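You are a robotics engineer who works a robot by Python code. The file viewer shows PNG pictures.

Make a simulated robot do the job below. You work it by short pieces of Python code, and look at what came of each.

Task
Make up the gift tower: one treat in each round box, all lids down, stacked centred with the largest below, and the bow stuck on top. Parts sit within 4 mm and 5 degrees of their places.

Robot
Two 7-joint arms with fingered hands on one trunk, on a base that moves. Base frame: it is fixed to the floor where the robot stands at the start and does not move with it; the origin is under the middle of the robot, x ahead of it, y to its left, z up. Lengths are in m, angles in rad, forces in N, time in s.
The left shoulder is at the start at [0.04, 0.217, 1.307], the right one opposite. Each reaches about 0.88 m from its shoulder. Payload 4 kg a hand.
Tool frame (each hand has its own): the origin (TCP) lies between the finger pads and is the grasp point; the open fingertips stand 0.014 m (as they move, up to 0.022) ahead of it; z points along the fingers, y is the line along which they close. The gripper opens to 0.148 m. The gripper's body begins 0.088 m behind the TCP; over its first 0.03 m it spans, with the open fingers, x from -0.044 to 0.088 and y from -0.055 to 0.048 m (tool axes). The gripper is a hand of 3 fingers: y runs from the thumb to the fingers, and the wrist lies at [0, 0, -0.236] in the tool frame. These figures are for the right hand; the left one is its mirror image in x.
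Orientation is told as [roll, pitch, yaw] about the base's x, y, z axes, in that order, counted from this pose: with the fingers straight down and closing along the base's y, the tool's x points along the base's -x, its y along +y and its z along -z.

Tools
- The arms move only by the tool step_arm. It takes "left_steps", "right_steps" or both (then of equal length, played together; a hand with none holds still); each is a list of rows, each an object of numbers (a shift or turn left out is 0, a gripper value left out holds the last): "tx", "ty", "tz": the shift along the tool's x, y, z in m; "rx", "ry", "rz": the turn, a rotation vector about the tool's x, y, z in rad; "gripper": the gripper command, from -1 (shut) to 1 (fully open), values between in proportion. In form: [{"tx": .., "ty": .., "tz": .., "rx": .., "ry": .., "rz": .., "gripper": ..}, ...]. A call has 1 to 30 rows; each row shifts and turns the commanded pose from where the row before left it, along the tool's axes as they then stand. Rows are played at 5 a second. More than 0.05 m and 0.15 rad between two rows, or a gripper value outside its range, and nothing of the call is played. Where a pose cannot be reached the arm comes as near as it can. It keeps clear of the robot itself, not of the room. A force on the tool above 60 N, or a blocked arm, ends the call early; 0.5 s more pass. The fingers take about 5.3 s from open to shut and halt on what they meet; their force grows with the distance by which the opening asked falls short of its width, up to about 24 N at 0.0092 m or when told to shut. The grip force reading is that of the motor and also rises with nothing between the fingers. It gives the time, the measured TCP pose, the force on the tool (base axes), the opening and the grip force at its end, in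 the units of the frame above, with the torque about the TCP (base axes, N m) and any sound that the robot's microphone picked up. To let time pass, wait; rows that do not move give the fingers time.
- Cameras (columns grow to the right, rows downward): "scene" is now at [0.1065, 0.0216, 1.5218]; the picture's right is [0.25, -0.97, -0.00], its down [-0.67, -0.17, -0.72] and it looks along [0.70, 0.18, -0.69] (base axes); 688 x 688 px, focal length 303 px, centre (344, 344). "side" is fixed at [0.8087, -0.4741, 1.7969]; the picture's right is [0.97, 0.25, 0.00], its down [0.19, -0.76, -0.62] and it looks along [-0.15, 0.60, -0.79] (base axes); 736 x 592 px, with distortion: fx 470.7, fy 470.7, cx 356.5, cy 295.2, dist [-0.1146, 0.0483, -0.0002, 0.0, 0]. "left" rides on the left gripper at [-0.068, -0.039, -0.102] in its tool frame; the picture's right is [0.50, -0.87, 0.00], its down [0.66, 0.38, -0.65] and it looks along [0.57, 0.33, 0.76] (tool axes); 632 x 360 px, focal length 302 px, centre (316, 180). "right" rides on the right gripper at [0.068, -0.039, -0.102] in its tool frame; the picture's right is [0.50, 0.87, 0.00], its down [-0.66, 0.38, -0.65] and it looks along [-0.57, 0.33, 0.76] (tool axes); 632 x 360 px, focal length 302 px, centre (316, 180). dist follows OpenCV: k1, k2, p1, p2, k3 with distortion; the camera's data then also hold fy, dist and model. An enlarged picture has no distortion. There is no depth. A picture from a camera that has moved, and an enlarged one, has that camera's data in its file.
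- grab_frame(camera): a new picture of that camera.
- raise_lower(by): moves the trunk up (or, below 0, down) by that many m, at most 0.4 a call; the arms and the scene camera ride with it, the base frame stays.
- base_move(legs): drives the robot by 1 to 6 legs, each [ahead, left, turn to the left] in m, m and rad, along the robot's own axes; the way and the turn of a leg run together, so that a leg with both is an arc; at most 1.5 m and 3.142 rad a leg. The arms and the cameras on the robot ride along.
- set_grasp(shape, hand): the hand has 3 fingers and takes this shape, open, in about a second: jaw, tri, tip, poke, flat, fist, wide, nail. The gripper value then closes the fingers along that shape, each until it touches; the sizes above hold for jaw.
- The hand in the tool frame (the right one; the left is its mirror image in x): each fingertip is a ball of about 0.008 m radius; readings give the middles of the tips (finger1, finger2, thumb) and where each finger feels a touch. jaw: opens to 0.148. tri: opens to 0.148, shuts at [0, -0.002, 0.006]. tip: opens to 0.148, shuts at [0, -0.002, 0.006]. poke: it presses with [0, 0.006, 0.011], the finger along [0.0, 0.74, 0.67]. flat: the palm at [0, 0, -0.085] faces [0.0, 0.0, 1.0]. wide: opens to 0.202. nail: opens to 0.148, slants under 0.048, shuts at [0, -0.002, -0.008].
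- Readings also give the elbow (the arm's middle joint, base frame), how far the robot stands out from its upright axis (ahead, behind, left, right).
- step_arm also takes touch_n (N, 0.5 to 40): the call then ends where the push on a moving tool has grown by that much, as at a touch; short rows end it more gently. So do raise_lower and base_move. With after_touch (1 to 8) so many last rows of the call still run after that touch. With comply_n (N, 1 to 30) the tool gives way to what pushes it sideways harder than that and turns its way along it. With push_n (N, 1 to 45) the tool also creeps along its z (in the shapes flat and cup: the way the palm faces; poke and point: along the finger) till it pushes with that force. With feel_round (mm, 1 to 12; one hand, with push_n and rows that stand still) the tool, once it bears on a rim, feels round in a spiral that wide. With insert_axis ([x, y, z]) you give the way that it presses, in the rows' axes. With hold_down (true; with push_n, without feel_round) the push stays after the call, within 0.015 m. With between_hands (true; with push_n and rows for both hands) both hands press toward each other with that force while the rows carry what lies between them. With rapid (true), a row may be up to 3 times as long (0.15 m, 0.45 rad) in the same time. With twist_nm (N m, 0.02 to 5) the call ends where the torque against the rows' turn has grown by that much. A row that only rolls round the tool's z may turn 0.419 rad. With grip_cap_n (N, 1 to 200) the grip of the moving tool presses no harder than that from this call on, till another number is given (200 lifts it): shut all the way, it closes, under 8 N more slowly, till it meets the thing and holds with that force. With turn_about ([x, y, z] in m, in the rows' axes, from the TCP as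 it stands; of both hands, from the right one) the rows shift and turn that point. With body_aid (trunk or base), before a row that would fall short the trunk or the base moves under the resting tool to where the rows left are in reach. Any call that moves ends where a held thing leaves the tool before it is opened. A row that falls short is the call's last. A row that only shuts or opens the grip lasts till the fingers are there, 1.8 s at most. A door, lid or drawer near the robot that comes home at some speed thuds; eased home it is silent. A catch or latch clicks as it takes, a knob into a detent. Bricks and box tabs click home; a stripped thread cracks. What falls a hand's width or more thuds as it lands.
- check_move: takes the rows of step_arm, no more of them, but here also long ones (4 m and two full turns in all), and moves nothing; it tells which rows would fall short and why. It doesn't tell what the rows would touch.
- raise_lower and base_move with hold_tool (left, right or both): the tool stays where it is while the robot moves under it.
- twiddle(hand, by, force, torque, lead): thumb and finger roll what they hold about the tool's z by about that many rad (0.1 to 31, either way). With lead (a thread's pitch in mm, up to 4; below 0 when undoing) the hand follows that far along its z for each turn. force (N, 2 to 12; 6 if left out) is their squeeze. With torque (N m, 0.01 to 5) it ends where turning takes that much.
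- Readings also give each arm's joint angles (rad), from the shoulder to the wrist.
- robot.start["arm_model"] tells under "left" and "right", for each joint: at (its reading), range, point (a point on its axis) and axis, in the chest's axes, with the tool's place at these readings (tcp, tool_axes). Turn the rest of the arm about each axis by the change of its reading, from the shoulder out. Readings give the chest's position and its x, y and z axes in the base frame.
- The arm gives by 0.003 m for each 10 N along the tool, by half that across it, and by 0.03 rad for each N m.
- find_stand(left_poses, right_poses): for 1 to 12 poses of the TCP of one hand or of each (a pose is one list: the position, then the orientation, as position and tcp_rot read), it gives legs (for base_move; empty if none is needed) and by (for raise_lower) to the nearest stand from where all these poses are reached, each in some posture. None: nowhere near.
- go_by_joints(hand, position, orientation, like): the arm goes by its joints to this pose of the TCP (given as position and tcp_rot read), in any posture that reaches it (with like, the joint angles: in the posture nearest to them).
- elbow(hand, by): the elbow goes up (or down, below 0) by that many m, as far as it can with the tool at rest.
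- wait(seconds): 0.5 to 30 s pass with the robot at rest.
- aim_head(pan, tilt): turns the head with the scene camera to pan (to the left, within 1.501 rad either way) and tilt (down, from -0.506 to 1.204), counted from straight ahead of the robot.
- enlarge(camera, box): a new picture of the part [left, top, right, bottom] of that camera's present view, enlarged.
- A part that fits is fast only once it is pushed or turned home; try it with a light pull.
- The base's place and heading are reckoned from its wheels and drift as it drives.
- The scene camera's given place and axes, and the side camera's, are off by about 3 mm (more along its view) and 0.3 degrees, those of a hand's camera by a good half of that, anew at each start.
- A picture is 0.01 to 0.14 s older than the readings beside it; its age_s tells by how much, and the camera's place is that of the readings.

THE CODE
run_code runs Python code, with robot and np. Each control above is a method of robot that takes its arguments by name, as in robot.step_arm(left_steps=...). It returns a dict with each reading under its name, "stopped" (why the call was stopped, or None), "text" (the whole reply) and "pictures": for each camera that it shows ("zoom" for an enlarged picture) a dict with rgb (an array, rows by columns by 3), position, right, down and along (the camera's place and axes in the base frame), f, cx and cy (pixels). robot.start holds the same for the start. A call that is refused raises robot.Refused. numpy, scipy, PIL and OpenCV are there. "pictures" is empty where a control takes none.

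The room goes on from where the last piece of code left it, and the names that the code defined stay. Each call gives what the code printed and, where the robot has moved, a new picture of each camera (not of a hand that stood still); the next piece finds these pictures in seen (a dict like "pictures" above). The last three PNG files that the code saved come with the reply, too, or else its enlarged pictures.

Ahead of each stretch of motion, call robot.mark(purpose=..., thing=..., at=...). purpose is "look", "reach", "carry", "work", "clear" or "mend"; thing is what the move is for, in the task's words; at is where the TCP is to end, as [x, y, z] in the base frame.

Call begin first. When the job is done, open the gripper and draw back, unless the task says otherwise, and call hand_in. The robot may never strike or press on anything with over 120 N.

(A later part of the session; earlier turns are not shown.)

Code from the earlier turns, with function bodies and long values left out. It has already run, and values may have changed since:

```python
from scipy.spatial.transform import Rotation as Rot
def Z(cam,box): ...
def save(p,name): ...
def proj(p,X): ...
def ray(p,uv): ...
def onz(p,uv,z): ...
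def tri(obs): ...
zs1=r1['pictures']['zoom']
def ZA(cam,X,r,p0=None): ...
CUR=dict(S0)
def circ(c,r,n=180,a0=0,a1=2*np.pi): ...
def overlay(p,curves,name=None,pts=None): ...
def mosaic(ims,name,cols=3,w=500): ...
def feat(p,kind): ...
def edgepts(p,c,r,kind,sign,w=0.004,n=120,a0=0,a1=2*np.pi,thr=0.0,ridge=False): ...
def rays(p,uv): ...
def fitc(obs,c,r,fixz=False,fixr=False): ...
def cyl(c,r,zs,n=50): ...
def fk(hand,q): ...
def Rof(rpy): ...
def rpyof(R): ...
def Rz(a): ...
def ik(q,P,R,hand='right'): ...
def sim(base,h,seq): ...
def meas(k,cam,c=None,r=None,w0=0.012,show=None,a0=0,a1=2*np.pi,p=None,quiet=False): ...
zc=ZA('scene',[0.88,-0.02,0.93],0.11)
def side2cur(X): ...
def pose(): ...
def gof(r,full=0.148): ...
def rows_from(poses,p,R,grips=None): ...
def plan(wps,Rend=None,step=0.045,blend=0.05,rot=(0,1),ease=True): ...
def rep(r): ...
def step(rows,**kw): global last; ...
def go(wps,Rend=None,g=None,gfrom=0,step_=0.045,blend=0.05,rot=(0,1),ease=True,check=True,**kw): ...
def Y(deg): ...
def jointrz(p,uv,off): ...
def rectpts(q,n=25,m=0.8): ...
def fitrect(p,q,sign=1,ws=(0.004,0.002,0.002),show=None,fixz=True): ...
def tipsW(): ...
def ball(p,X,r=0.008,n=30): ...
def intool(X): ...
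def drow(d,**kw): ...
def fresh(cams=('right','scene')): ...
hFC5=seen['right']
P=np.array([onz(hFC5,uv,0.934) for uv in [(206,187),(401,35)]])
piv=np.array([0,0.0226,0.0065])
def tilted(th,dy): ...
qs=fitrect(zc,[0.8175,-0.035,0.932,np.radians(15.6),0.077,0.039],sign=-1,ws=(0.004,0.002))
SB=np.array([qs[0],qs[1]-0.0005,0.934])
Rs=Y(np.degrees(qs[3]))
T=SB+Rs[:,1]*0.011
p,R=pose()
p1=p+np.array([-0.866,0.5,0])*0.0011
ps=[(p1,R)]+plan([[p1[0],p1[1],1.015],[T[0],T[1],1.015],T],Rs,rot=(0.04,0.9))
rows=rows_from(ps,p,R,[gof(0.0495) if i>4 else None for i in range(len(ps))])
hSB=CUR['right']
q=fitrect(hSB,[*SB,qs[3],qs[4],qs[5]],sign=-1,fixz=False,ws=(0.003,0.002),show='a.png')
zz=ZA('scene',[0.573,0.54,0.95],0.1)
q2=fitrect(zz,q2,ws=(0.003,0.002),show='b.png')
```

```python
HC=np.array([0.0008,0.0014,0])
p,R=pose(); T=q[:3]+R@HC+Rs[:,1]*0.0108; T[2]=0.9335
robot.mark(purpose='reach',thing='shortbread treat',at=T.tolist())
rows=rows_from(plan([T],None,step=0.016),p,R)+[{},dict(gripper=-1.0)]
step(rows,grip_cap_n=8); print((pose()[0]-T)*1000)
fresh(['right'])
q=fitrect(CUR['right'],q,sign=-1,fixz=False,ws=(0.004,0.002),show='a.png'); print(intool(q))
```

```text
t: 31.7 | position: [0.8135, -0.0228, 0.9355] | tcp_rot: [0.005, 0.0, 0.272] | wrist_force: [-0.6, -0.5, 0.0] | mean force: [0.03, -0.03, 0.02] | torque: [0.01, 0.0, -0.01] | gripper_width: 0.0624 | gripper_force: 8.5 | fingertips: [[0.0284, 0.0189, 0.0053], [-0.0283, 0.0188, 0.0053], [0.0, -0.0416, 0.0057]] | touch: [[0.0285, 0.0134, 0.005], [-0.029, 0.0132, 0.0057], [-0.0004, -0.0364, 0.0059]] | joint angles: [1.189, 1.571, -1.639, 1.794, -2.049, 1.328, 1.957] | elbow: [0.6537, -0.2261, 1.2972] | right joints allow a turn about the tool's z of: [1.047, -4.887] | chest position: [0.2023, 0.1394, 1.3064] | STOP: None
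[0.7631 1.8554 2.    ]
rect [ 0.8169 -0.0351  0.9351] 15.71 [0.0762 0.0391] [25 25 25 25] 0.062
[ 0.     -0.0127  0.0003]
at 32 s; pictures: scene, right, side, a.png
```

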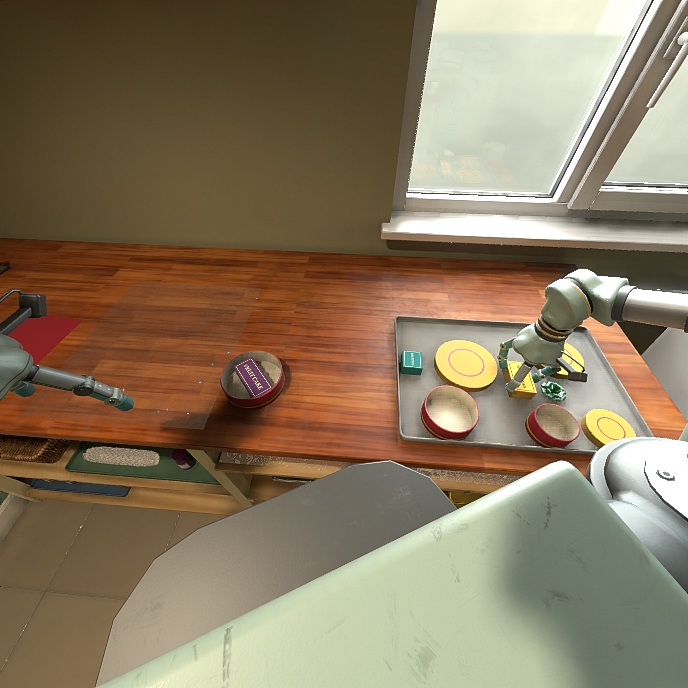

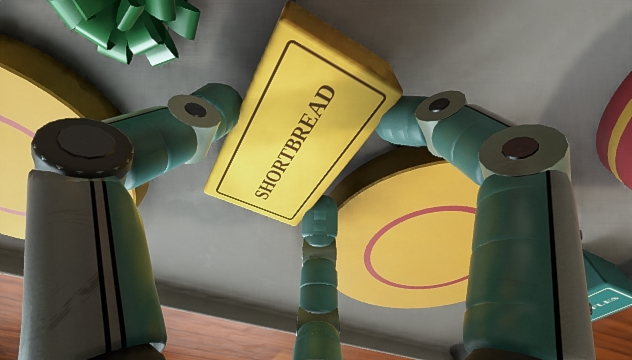

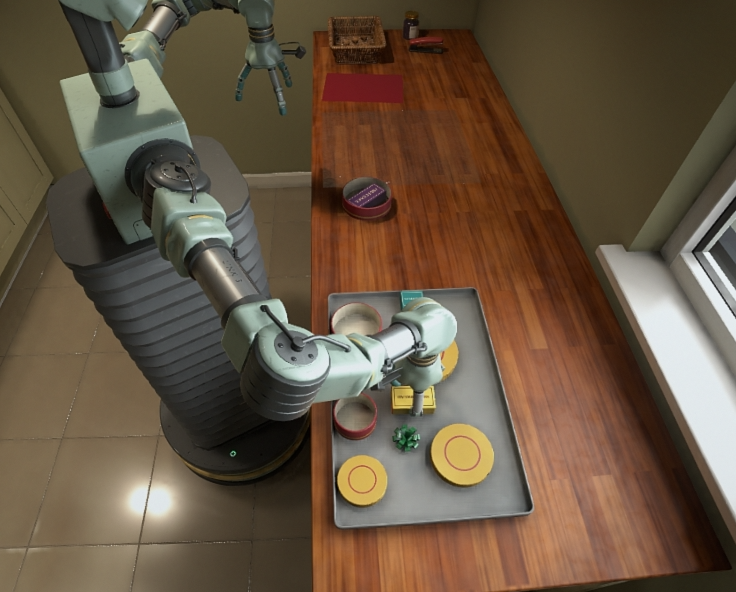

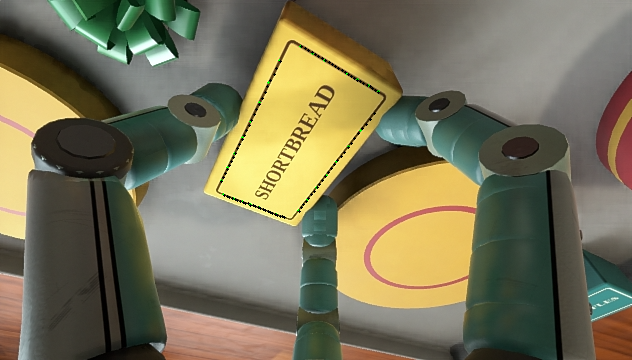

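```python
sb_tool=intool(q); sbdim=q[4:].copy()
RM=Y(35); BM=np.array([0.6622,0.1008,0.948])
T=BM-RM@(sb_tool+HC); T[2]=0.990
p,_=pose()
robot.mark(purpose='carry',thing='shortbread treat into the middle box',at=[float(T[0]),float(T[1]),0.962])
go([[p[0],p[1],1.005],[T[0],T[1],1.005],T],RM,rot=(0.15,0.95),step_=0.035,blend=0.03)
fresh()
p,R=pose()
q=fitrect(CUR['right'],[*(p+R@sb_tool),np.radians(35),*sbdim],sign=-1,fixz=False,ws=(0.003,0.002)); print(intool(q))
o=meas('boxM','right',c=BM,p=CUR['right'],w0=0.005,show='a.png')
zz=ZA('scene',[0.662,0.1,0.97],0.085)
q2=fitrect(zz,q-[0,0,0.002,0,0,0],sign=-1,ws=(0.003,0.002),show='b.png')
o2=meas('boxM','scene',w0=0.005)
```

```text
CHECK 10 every row is in reach
right fingertips at the last pose, as now bent (base frame): [[0.62, 0.109, 0.984], [0.668, 0.142, 0.984], [0.679, 0.075, 0.983]]
t: 34.3 | position: [0.655, 0.1091, 0.9899] | tcp_rot: [0.003, 0.006, 0.612] | wrist_force: [-0.7, -0.1, -0.1] | torque: [0.01, 0.01, 0.0] | gripper_width: 0.06 | gripper_force: 8.0 | fingertips: [[0.0256, 0.018, 0.0054], [-0.0273, 0.0193, 0.0051], [0.0, -0.0416, 0.0057]] | touch: [[0.0268, 0.0118, 0.0056], [-0.0269, 0.0137, 0.0052], [0.0006, -0.0367, 0.0061]] | joint angles: [1.232, 1.363, -1.529, 2.4, -2.353, 1.712, 2.272] | elbow: [0.6999, -0.1654, 1.2734] | right joints allow a turn about the tool's z of: [0.698, -5.411] | chest position: [0.2021, 0.141, 1.3077] | STOP: None
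   err mm [-1.3974 -1.4549 -0.1   ]
rect [0.6617 0.0983 0.9892] 36.25 [0.0762 0.0391] [25 25 25 25] 0.116
[ 0.0007 -0.0127  0.0006]
boxM right fixz [0.6611 0.0999 0.948  0.0527] 0.07 50 | fixr [0.6613 0.1002 0.9473] 0.07
rect [0.6632 0.0997 0.9872] 36.15 [0.0764 0.0388] [15 22 19 12] 0.026
boxM scene fixz [0.663  0.1008 0.946  0.0528] 0.31 88 | fixr [0.6642 0.1006 0.9443] 0.32
at 34 s; pictures: scene, right, side, a.png, b.png
```

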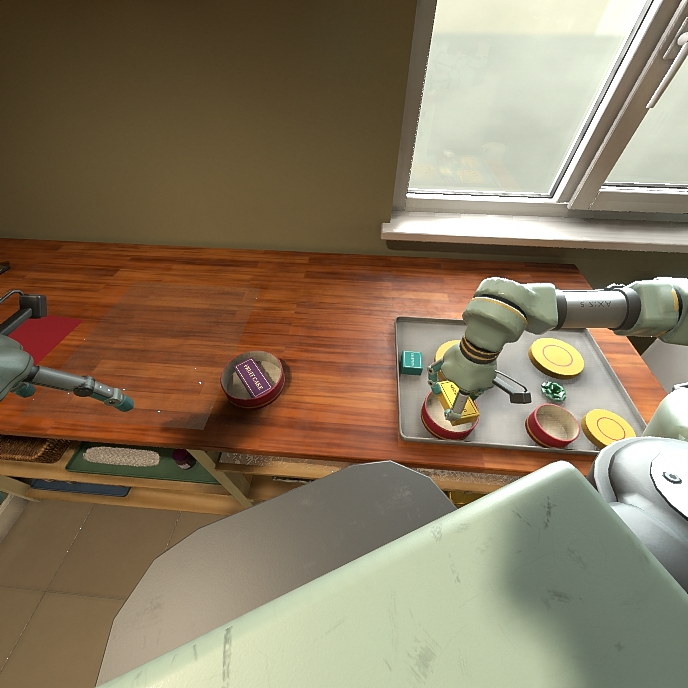

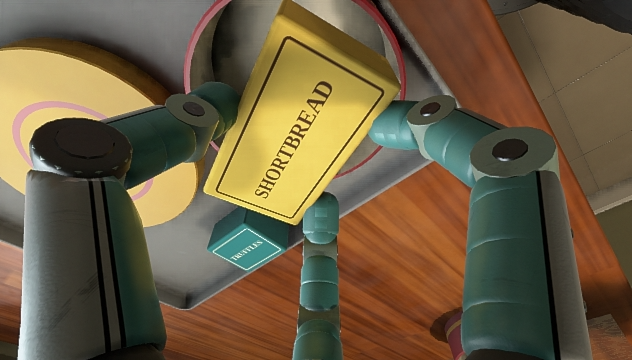

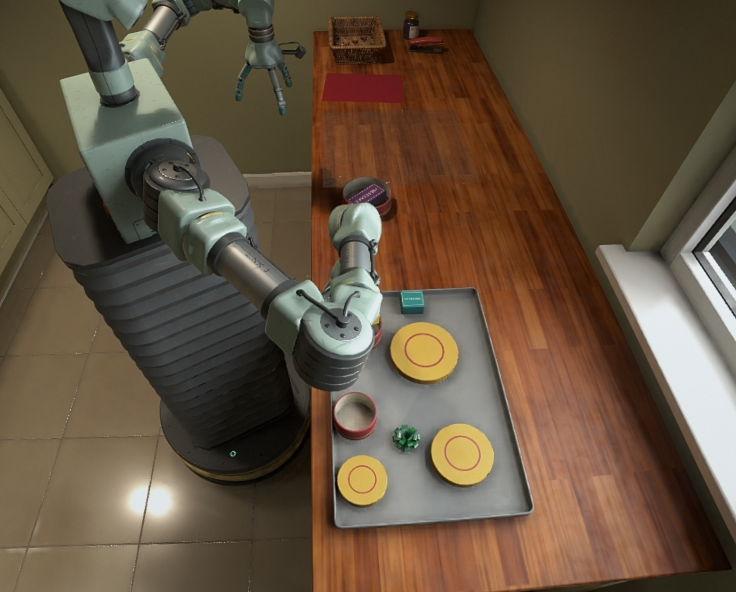

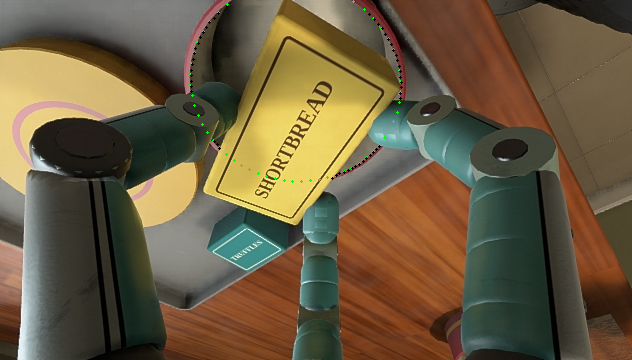

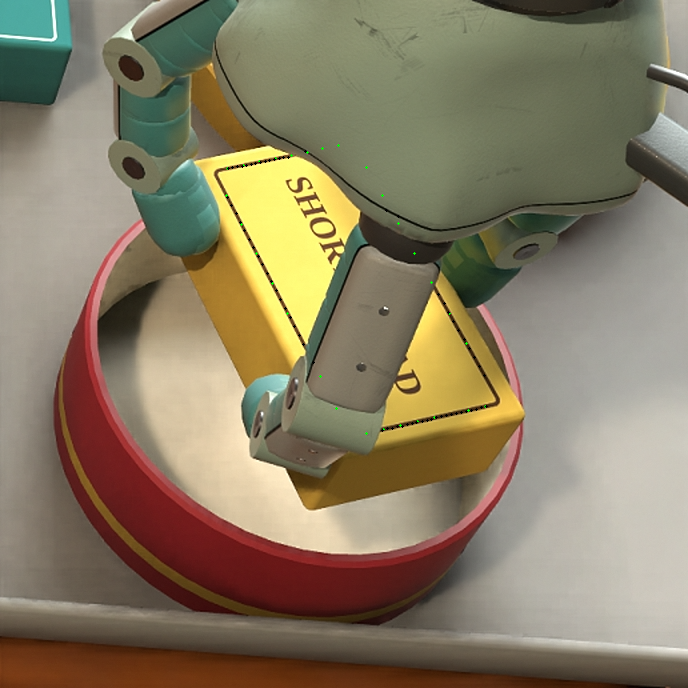

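```python
sb_tool=intool(q)
p,R=pose(); T=p+[-0.0003,0.0013,0]; T[2]=0.961
r=go([[T[0],T[1],0.982],T],None,step_=0.010,blend=0.003,ease=False,check=False,touch_n=3)
fresh(['right']); p,R=pose()
q=fitrect(CUR['right'],[*(p+R@sb_tool),np.radians(36),*sbdim],sign=-1,fixz=False,ws=(0.003,0.002))
o=meas('boxM','right',c=BM-[0,0,0.0005],p=CUR['right'],w0=0.005)
d=o[2][:2]-q[:2]; print(d)
if np.linalg.norm(d)<0.0018 and not r['stopped']:
    robot.mark(purpose='clear',thing='shortbread treat',at=p.tolist())
    step([dict(gripper=gof(0.0445)),{}])
    fresh(); q[2]=0.937
    q=fitrect(CUR['right'],q,sign=-1,fixz=False,ws=(0.004,0.002),show='a.png')
    o=meas('boxM','right',c=BM-[0,0,0.0005],p=CUR['right'],w0=0.005)
    save(ZA('scene',[0.662,0.1,0.95],0.085),'b.png')
```

```text
t: 36.0 | position: [0.6539, 0.1113, 0.9604] | tcp_rot: [0.006, 0.006, 0.615] | wrist_force: [1.0, 0.7, -0.7] | torque: [0.0, 0.01, 0.0] | gripper_width: 0.0608 | gripper_force: 8.3 | fingertips: [[0.0262, 0.0167, 0.0055], [-0.0263, 0.0173, 0.0052], [-0.0003, -0.0435, 0.0055]] | touch: [[0.0262, 0.0106, 0.0046], [-0.0281, 0.0118, 0.0048], [-0.0007, -0.0384, 0.0058]] | joint angles: [1.157, 1.339, -1.553, 2.365, -2.403, 1.635, 2.311] | elbow: [0.6966, -0.1585, 1.2611] | right joints allow a turn about the tool's z of: [0.698, -5.585] | chest position: [0.2021, 0.1413, 1.3077] | STOP: None
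   err mm [-0.8  0.9 -0.6]
rect [0.6622 0.0984 0.9613] 36.04 [0.0762 0.0391] [25 25 25 25] 0.108
boxM right fixz [0.6625 0.1004 0.9475 0.0534] 0.18 68 | fixr [0.6622 0.0999 0.9485] 0.18
[0.0004 0.0019]
at 36 s; pictures: scene, right, side
```

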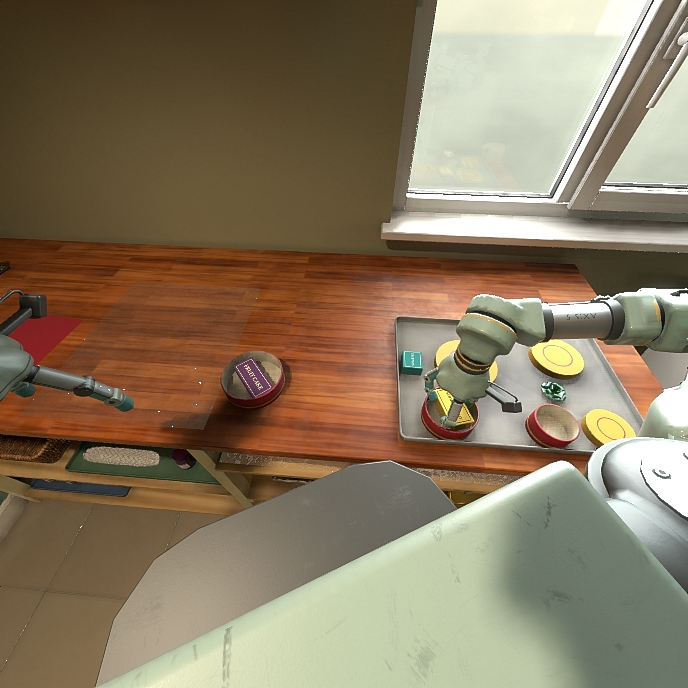

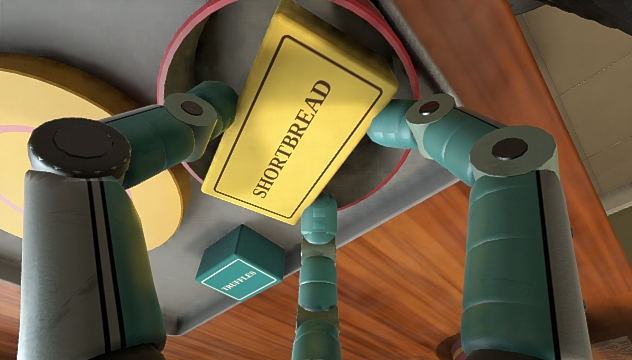

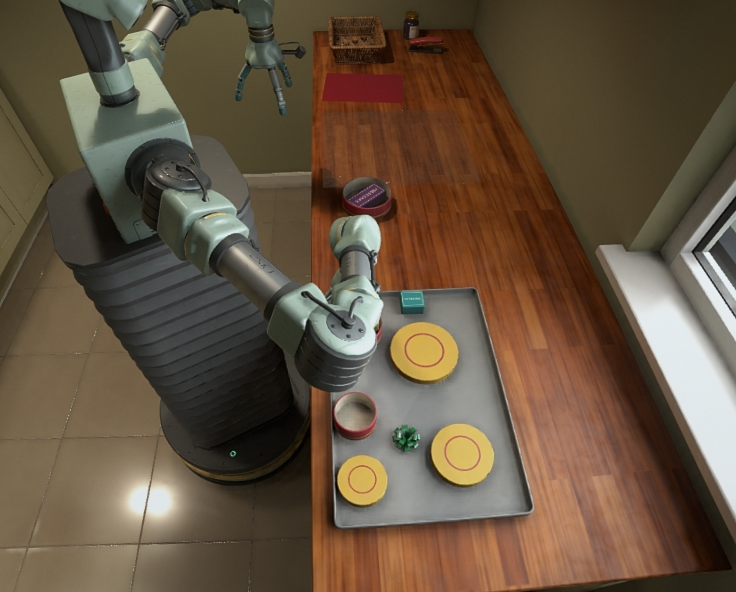

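```python
robot.mark(purpose='clear',thing='shortbread treat',at=p.tolist())
step([drow([0,0.0007,0],gripper=gof(0.039)),dict(gripper=gof(0.041)),dict(gripper=gof(0.043)),dict(gripper=gof(0.045)),{}])
fresh(); q[2]=0.937
q=fitrect(CUR['right'],q,sign=-1,fixz=False,ws=(0.004,0.002),show='a.png')
o=meas('boxM','right',c=BM,p=CUR['right'],w0=0.005)
save(ZA('scene',[0.662,0.1,0.95],0.085),'b.png')
```

```text
t: 38.2 | position: [0.655, 0.113, 0.9614] | tcp_rot: [0.008, 0.004, 0.613] | wrist_force: [0.4, -0.2, 3.4] | mean force: [0.32, -0.52, 1.08] | torque: [0.09, 0.07, -0.02] | gripper_width: 0.0735 | gripper_force: 0.0 | fingertips: [[0.0387, 0.0235, 0.006], [-0.0388, 0.0226, 0.0057], [0.0002, -0.0446, 0.0055]] | touch: [[0.0372, 0.0264, 0.015], [-0.0368, 0.0269, 0.0147], -] | joint angles: [1.161, 1.337, -1.552, 2.367, -2.402, 1.639, 2.311] | elbow: [0.7004, -0.1574, 1.2639] | right joints allow a turn about the tool's z of: [0.698, -5.585] | chest position: [0.2017, 0.1411, 1.3078] | STOP: None
rect [0.664  0.0974 0.9377] 33.76 [0.0762 0.0391] [22 22  0  6] 0.033
boxM right fixz [0.6594 0.1023 0.948  0.0526] 0.12 76 | fixr [0.6597 0.1028 0.9471] 0.12
at 38 s; pictures: scene, right, side, a.png, b.png
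```

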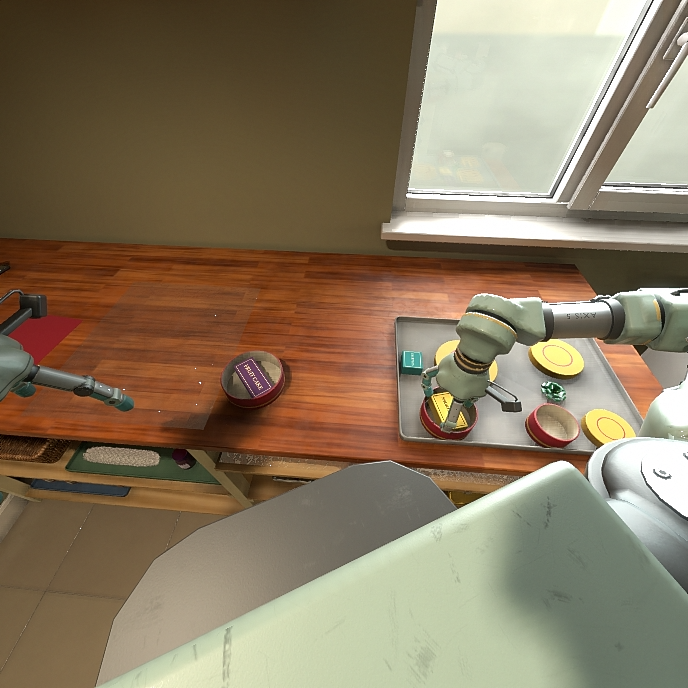

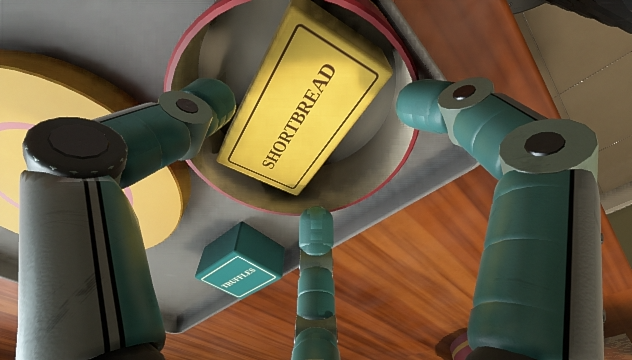

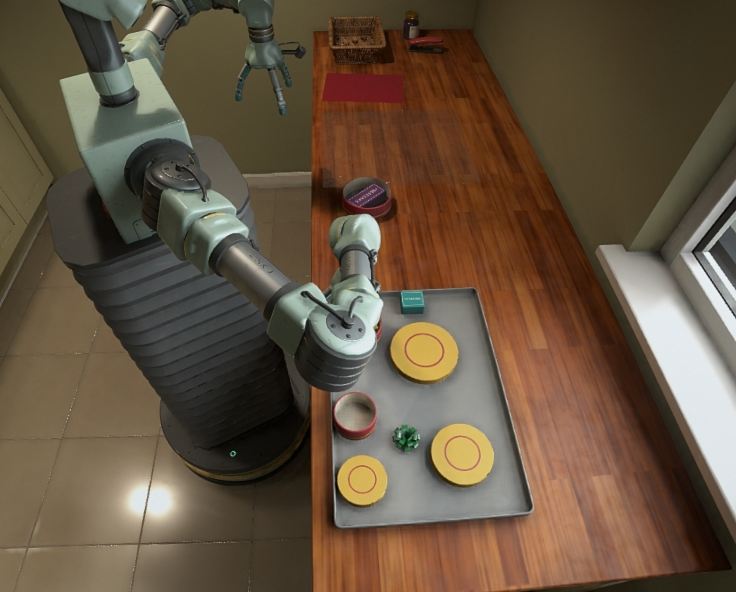

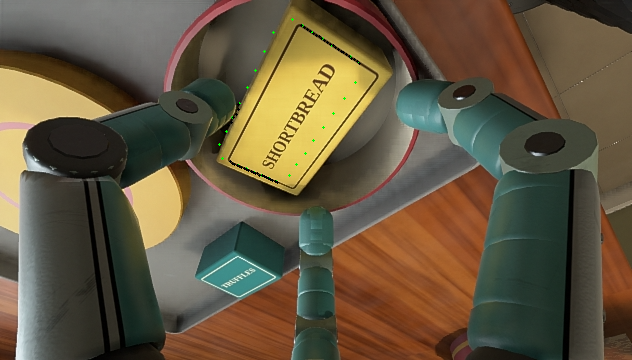

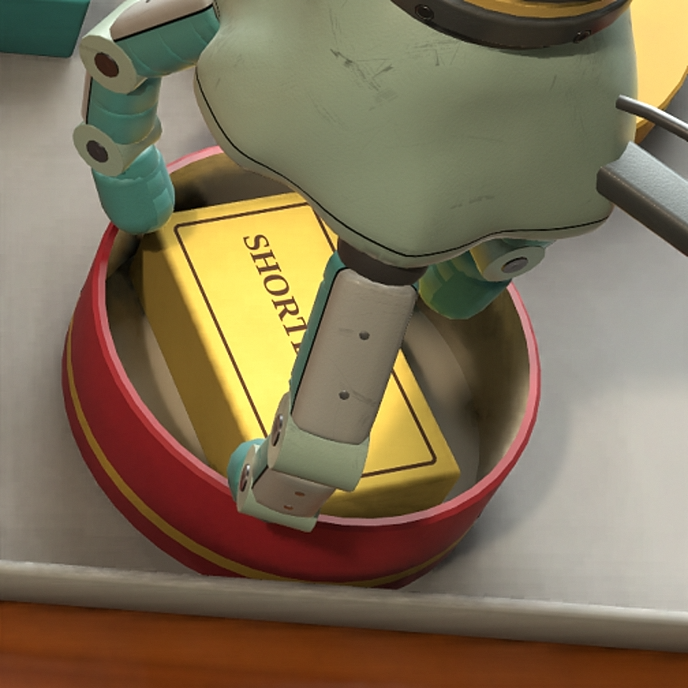

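```python
CUR.update(seen)
h=CUR['right']
P=np.array([onz(h,uv,0.937) for uv in [(299,24),(379,73),(293,189),(228,160)]]);print(P.mean(0))
a=np.arctan2(*(P[2]+P[3]-P[0]-P[1])[1::-1])
q=fitrect(h,[*P.mean(0),a,*sbdim],sign=-1,fixz=False,ws=(0.002,0.002),show='a.png')
zz=ZA('scene',[0.662,0.1,0.95],0.085); qq=q.copy(); qq[2]=0.935
fitrect(zz,qq,sign=-1,ws=(0.003,0.002)); meas('boxM','scene',w0=0.006)
TR=side2cur([0.7693,0.2054,0.932])
zt=ZA('scene',TR,0.06); qt=fitrect(zt,[*TR,np.radians(17),0.046,0.038],ws=(0.003,0.002),show='b.png')
zt2=ZA('right',TR,0.06); fitrect(zt2,qt,ws=(0.003,0.002),fixz=False)
print([side2cur(x) for x in [[0.5735,0.1799,0.918],[0.9126,0.2873,0.918],onz(zs1,(149,553),0.918)]])
```

```text
[0.6603 0.103  0.937 ]
rect [0.6602 0.103  0.9377] 33.89 [0.0762 0.0391] [25 25 25 25] 0.021
rect [0.6426 0.0909 0.935 ] 33.99 [0.0762 0.0392] [ 7  0 14 10] 0.034
boxM scene fixz [0.6602 0.1037 0.946  0.0534] 0.45 84 | fixr [0.6575 0.1043 0.9502] 0.45
rect [0.7678 0.2101 0.932 ] 17.15 [0.0458 0.0376] [25 25 25 25] 0.027
rect [0.7655 0.2084 0.9349] 17.06 [0.0458 0.0376] [25 25 25 25] 0.031
[array([0.5722, 0.1815, 0.918 ]), array([0.9095, 0.2945, 0.918 ]), array([ 0.7361, -0.3114,  0.918 ])]
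at 38 s; pictures: a.png, b.png
```

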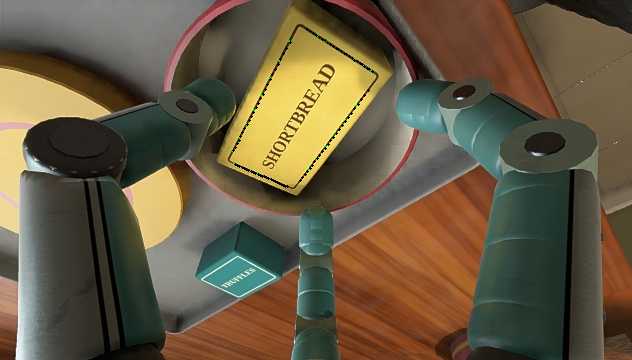

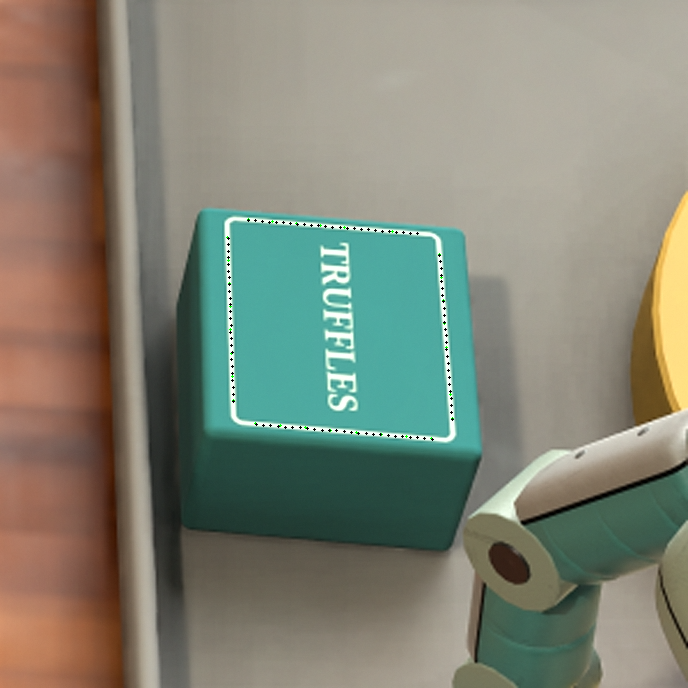

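```python
TR=np.array([0.7665,0.2095,0.934]); Rt=Y(17.1); trdim=qt[4:].copy()
T=TR-Rt[:,1]*0.003; T[2]=0.968
p,R=pose()
robot.mark(purpose='reach',thing='truffles treat',at=[float(T[0]),float(T[1]),0.934])
go([[p[0],p[1],0.99],[T[0],T[1],0.99],T],Rt,rot=(0.15,0.9),step_=0.035,blend=0.03)
fresh(['right'])
q=fitrect(CUR['right'],[*TR,np.radians(17.1),*trdim],fixz=False,ws=(0.003,0.002),show='a.png'); print(intool(q)+HC)
```

```text
CHECK 7 every row is in reach
right fingertips at the last pose, as now bent (base frame): [[0.723, 0.216, 0.961], [0.798, 0.239, 0.961], [0.78, 0.163, 0.961]]
t: 40.2 | position: [0.767, 0.2069, 0.9675] | tcp_rot: [-0.006, -0.003, 0.295] | wrist_force: [1.0, -0.5, 0.4] | torque: [-0.01, 0.03, -0.01] | gripper_width: 0.0742 | gripper_force: 0.1 | fingertips: [[0.04, 0.0219, 0.0059], [-0.0393, 0.022, 0.0055], [0.0002, -0.0446, 0.0055]] | joint angles: [1.26, 1.075, -1.482, 1.85, -2.302, 1.73, 2.309] | elbow: [0.7324, -0.0671, 1.2479] | right joints allow a turn about the tool's z of: [1.047, -5.585] | chest position: [0.2021, 0.1413, 1.3083] | STOP: None
   err mm [-0.3821  0.2674 -0.5   ]
rect [0.7663 0.2094 0.9356] 17.16 [0.0458 0.0376] [25 25 25 25] 0.013
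[0.0009 0.0042 0.0319]
at 40 s; pictures: scene, right, side, a.png
```

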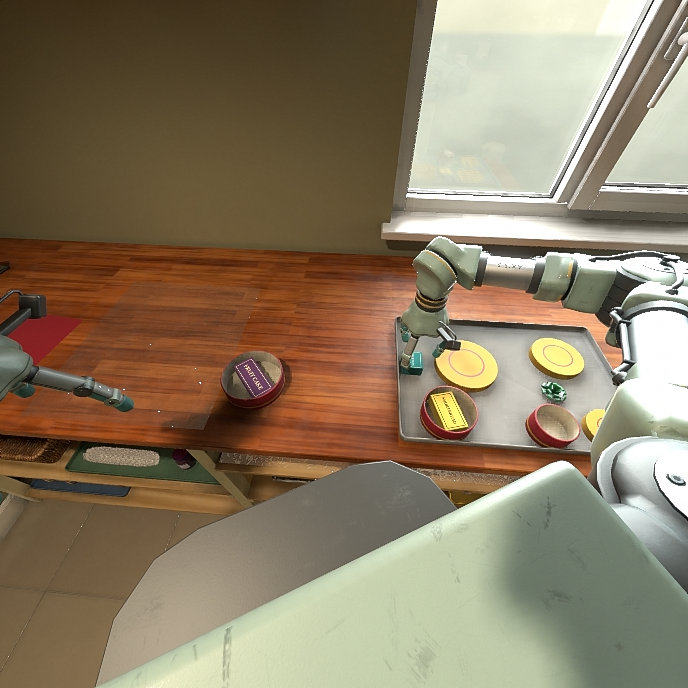

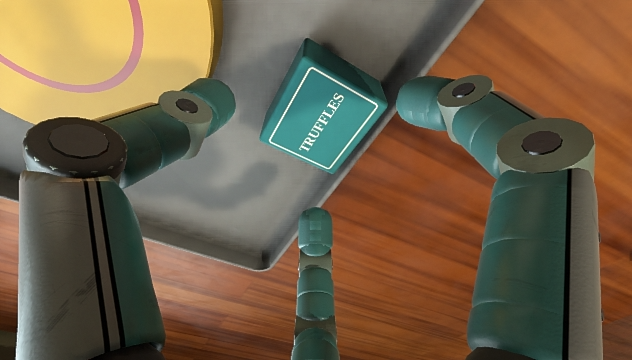

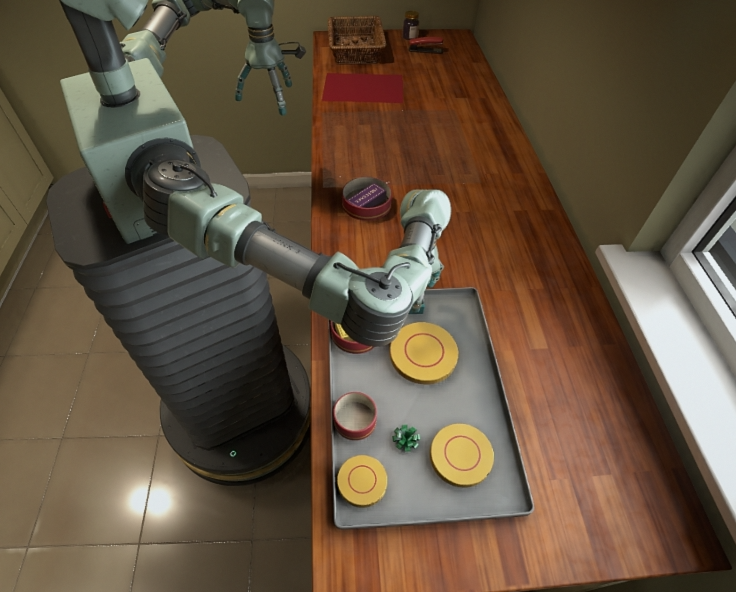

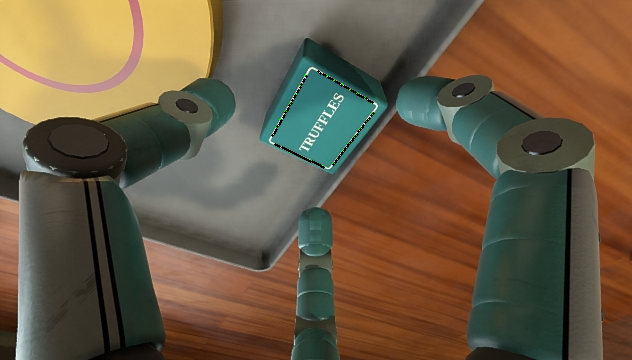

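```python
p,R=pose(); T=p+R@[0.0007,0,0]; T[2]=0.933
rows=rows_from(plan([T],None,step=0.016),p,R)+[{},dict(gripper=-1.0)]
step(rows,grip_cap_n=8); print((pose()[0]-T)*1000)
fresh(['right'])
q=fitrect(CUR['right'],q,fixz=False,ws=(0.004,0.002),show='a.png'); print(intool(q))
```

```text
t: 43.5 | position: [0.7669, 0.2047, 0.9325] | tcp_rot: [-0.006, -0.003, 0.295] | wrist_force: [-1.1, -0.2, -0.3] | mean force: [0.03, 0.15, -0.03] | torque: [0.03, 0.02, 0.01] | gripper_width: 0.0477 | gripper_force: 8.1 | fingertips: [[0.0306, 0.0163, 0.0055], [-0.0319, 0.0174, 0.0049], [0.0003, -0.0247, 0.0054]] | touch: [[0.0254, 0.0172, 0.0046], [-0.0272, 0.0174, 0.0047], [0.0001, -0.019, 0.0047]] | joint angles: [1.18, 1.056, -1.482, 1.81, -2.323, 1.648, 2.334] | elbow: [0.7283, -0.0651, 1.2306] | right joints allow a turn about the tool's z of: [1.047, -5.585] | chest position: [0.2023, 0.1416, 1.3083] | STOP: None
[ 0.5698 -1.9965 -0.5   ]
rect [0.7659 0.2111 0.9345] 18.57 [0.0458 0.0376] [25 25 25 25] 0.052
[-0.0009  0.0064 -0.002 ]
at 44 s; pictures: scene, right, side, a.png
```

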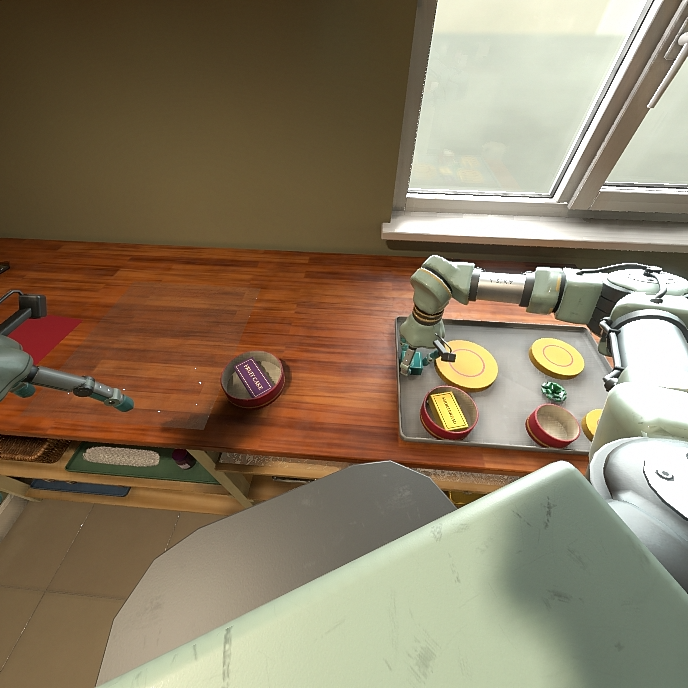

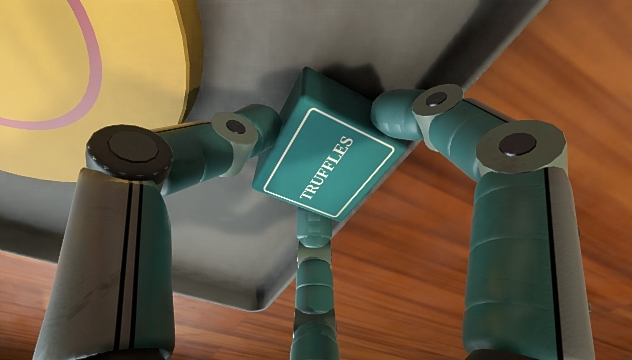

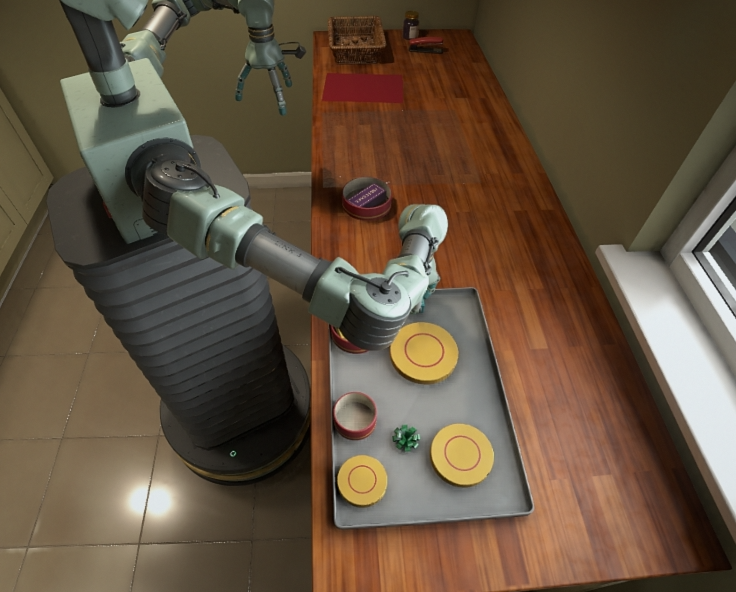

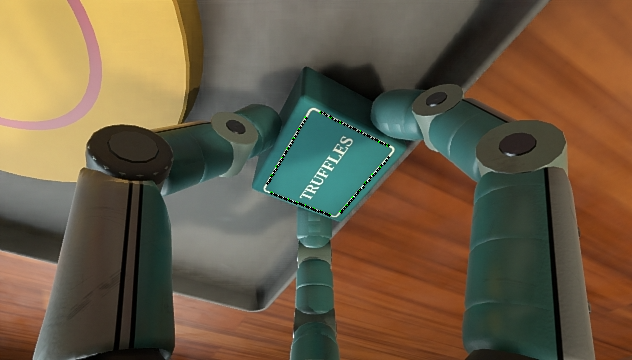

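```python
tr_tool=intool(q)
BS=np.array([0.7150,-0.1012,0.947]); RS=Y(17)
T=BS-RS@np.array([-0.0005,0.0062,0]); T[2]=0.988
p,_=pose()
robot.mark(purpose='carry',thing='truffles treat into the small box',at=[float(T[0]),float(T[1]),0.963])
go([[p[0],p[1],1.003],[T[0],T[1],1.003],T],RS,rot=(0.15,0.95),step_=0.04,blend=0.03)
fresh()
p,R=pose()
q=fitrect(CUR['right'],[*(p+R@tr_tool),np.radians(18),*trdim],fixz=False,ws=(0.003,0.002)); print(intool(q))
o=meas('boxS','right',c=BS,p=CUR['right'],w0=0.005,show='a.png')
zz=ZA('scene',[0.715,-0.1,0.965],0.07)
q2=fitrect(zz,q-[0,0,0.002,0,0,0],ws=(0.003,0.002),show='b.png')
o2=meas('boxS','scene',w0=0.005)
```

```text
CHECK 12 every row is in reach
right fingertips at the last pose, as now bent (base frame): [[0.683, -0.101, 0.983], [0.742, -0.08, 0.983], [0.725, -0.131, 0.983]]
t: 46.5 | position: [0.7177, -0.106, 0.9874] | tcp_rot: [-0.004, -0.001, 0.297] | wrist_force: [-0.2, -0.3, -0.1] | torque: [0.03, 0.04, 0.03] | gripper_width: 0.0479 | gripper_force: 8.0 | fingertips: [[0.0311, 0.0165, 0.005], [-0.0322, 0.0189, 0.0062], [0.0002, -0.0245, 0.0051]] | touch: [[0.025, 0.0162, 0.0061], [-0.027, 0.0182, 0.0054], [0.0002, -0.0188, 0.0052]] | joint angles: [1.204, 1.946, -1.651, 2.157, -2.087, 1.353, 1.911] | elbow: [0.5572, -0.3042, 1.3434] | right joints allow a turn about the tool's z of: [1.222, -5.061] | chest position: [0.2021, 0.1403, 1.3073] | STOP: None
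   err mm [ 1.3654  1.2753 -0.6   ]
rect [ 0.7159 -0.1006  0.9913] 19.1 [0.0458 0.0376] [25 25 25 25] 0.134
[ 0.0002  0.0056 -0.004 ]
boxS right fixz [ 0.7141 -0.1001  0.947   0.0394] 0.3 60 | fixr [ 0.7136 -0.1008  0.9488] 0.27
rect [ 0.7168 -0.0992  0.9893] 18.74 [0.0458 0.0383] [25 12 25 15] 0.058
boxS scene fixz [ 0.7158 -0.101   0.946   0.039 ] 0.08 88 | fixr [ 0.7154 -0.1008  0.9465] 0.08
at 46 s; pictures: scene, right, side, a.png, b.png
```

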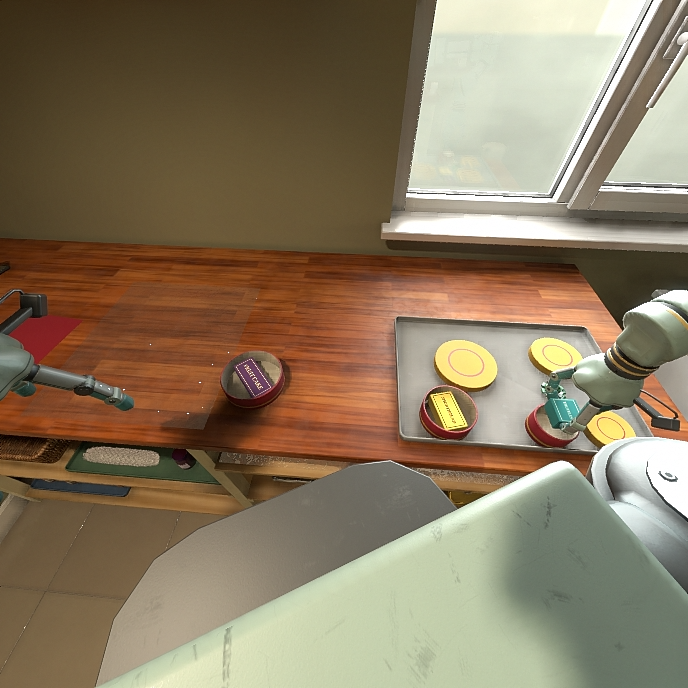

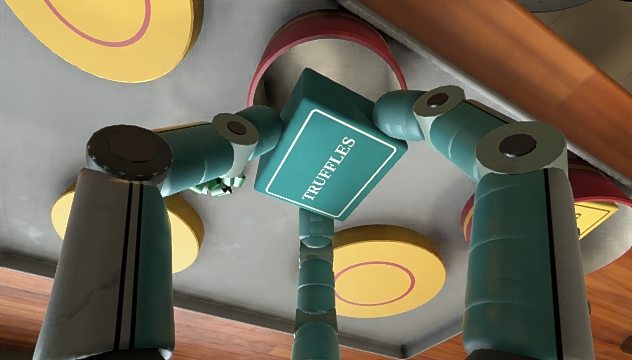

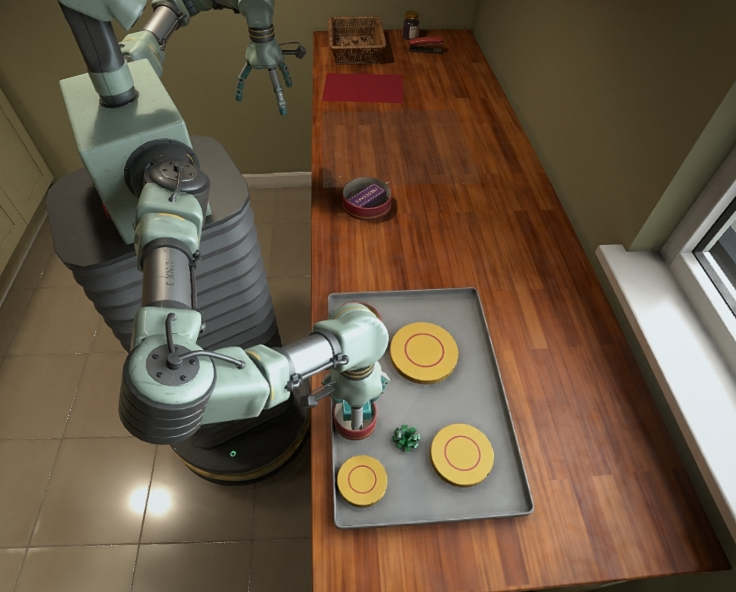

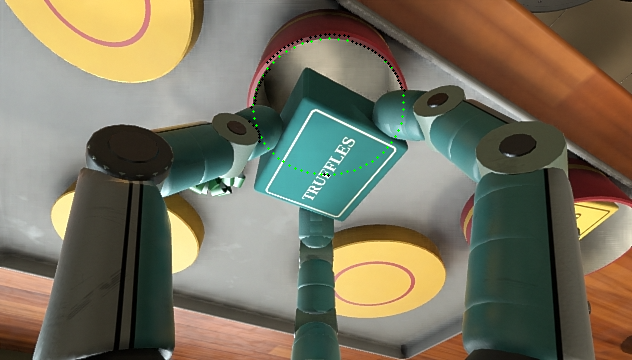

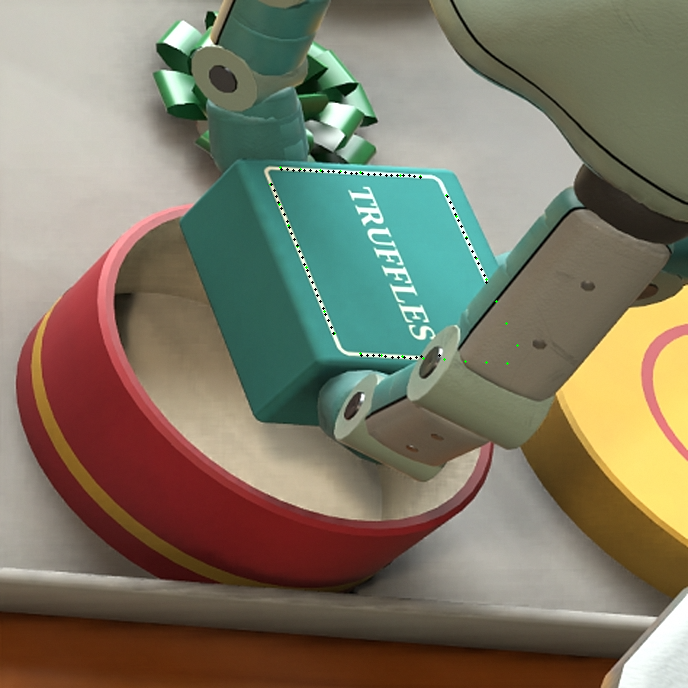

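```python
tr_tool=intool(q)
p,R=pose(); T=p+[-0.0012,0.0,0]; T[2]=0.9628
r=go([[T[0],T[1],0.980],T],None,step_=0.010,blend=0.003,ease=False,check=False,touch_n=3)
fresh(['right']); p,R=pose()
q=fitrect(CUR['right'],[*(p+R@tr_tool),np.radians(19),*trdim],fixz=False,ws=(0.003,0.002))
o=meas('boxS','right',c=BS+[0,0,0.0005],p=CUR['right'],w0=0.005)
d=o[2][:2]-q[:2]; print(d)
if np.linalg.norm(d)<0.0025 and not r['stopped']:
    robot.mark(purpose='clear',thing='truffles treat',at=p.tolist())
    step([dict(gripper=gof(0.044))])
    fresh(); q[2]=0.937
    save(ZA('scene',[0.715,-0.1,0.95],0.07),'b.png')
    o=meas('boxS','right',c=BS+[0,0,0.0005],p=CUR['right'],w0=0.005)
    q=fitrect(CUR['right'],q,fixz=False,ws=(0.005,0.002),show='a.png')
```

```text
t: 48.0 | position: [0.7157, -0.107, 0.9643] | tcp_rot: [-0.007, -0.002, 0.298] | wrist_force: [0.0, -0.7, -0.3] | torque: [0.0, 0.04, 0.0] | gripper_width: 0.0467 | gripper_force: 7.8 | fingertips: [[0.0308, 0.0184, 0.0056], [-0.0322, 0.0189, 0.0062], [0.0002, -0.0245, 0.0051]] | touch: [[0.0255, 0.0182, 0.0059], [-0.0273, 0.0181, 0.0064], [-0.0002, -0.0183, 0.0045]] | joint angles: [1.197, 1.916, -1.728, 2.14, -2.108, 1.267, 1.967] | elbow: [0.5622, -0.301, 1.3372] | right joints allow a turn about the tool's z of: [1.745, -5.061] | chest position: [0.2018, 0.1401, 1.3074] | STOP: None
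   err mm [-0.8 -1.   1.5]
rect [ 0.7138 -0.1011  0.9675] 18.8 [0.0458 0.0376] [25 25 25 25] 0.07
boxS right fixz [ 0.7152 -0.1013  0.9475  0.0395] 0.77 93 | fixr [ 0.7145 -0.1022  0.9491] 0.75
[ 0.0014 -0.0002]
t: 49.5 | position: [0.7154, -0.107, 0.9647] | tcp_rot: [-0.005, -0.002, 0.298] | wrist_force: [0.6, 0.3, -0.7] | mean force: [0.08, -0.1, 0.1] | torque: [0.0, 0.03, 0.02] | gripper_width: 0.0718 | gripper_force: 0.1 | fingertips: [[0.0389, 0.0221, 0.0054], [-0.038, 0.0232, 0.0063], [0.0007, -0.0448, 0.0064]] | joint angles: [1.197, 1.916, -1.728, 2.142, -2.108, 1.267, 1.967] | elbow: [0.564, -0.2998, 1.3393] | right joints allow a turn about the tool's z of: [1.745, -5.061] | chest position: [0.2016, 0.1401, 1.3074] | STOP: None
boxS right fixz [ 0.7145 -0.1005  0.9475  0.0388] 0.19 110 | fixr [ 0.7148 -0.1002  0.9468] 0.19
rect [ 0.7128 -0.107   0.9501] 18.58 [0.0458 0.0376] [ 7 14 25 23] 0.063
at 49 s; pictures: scene, right, side, b.png, a.png
```

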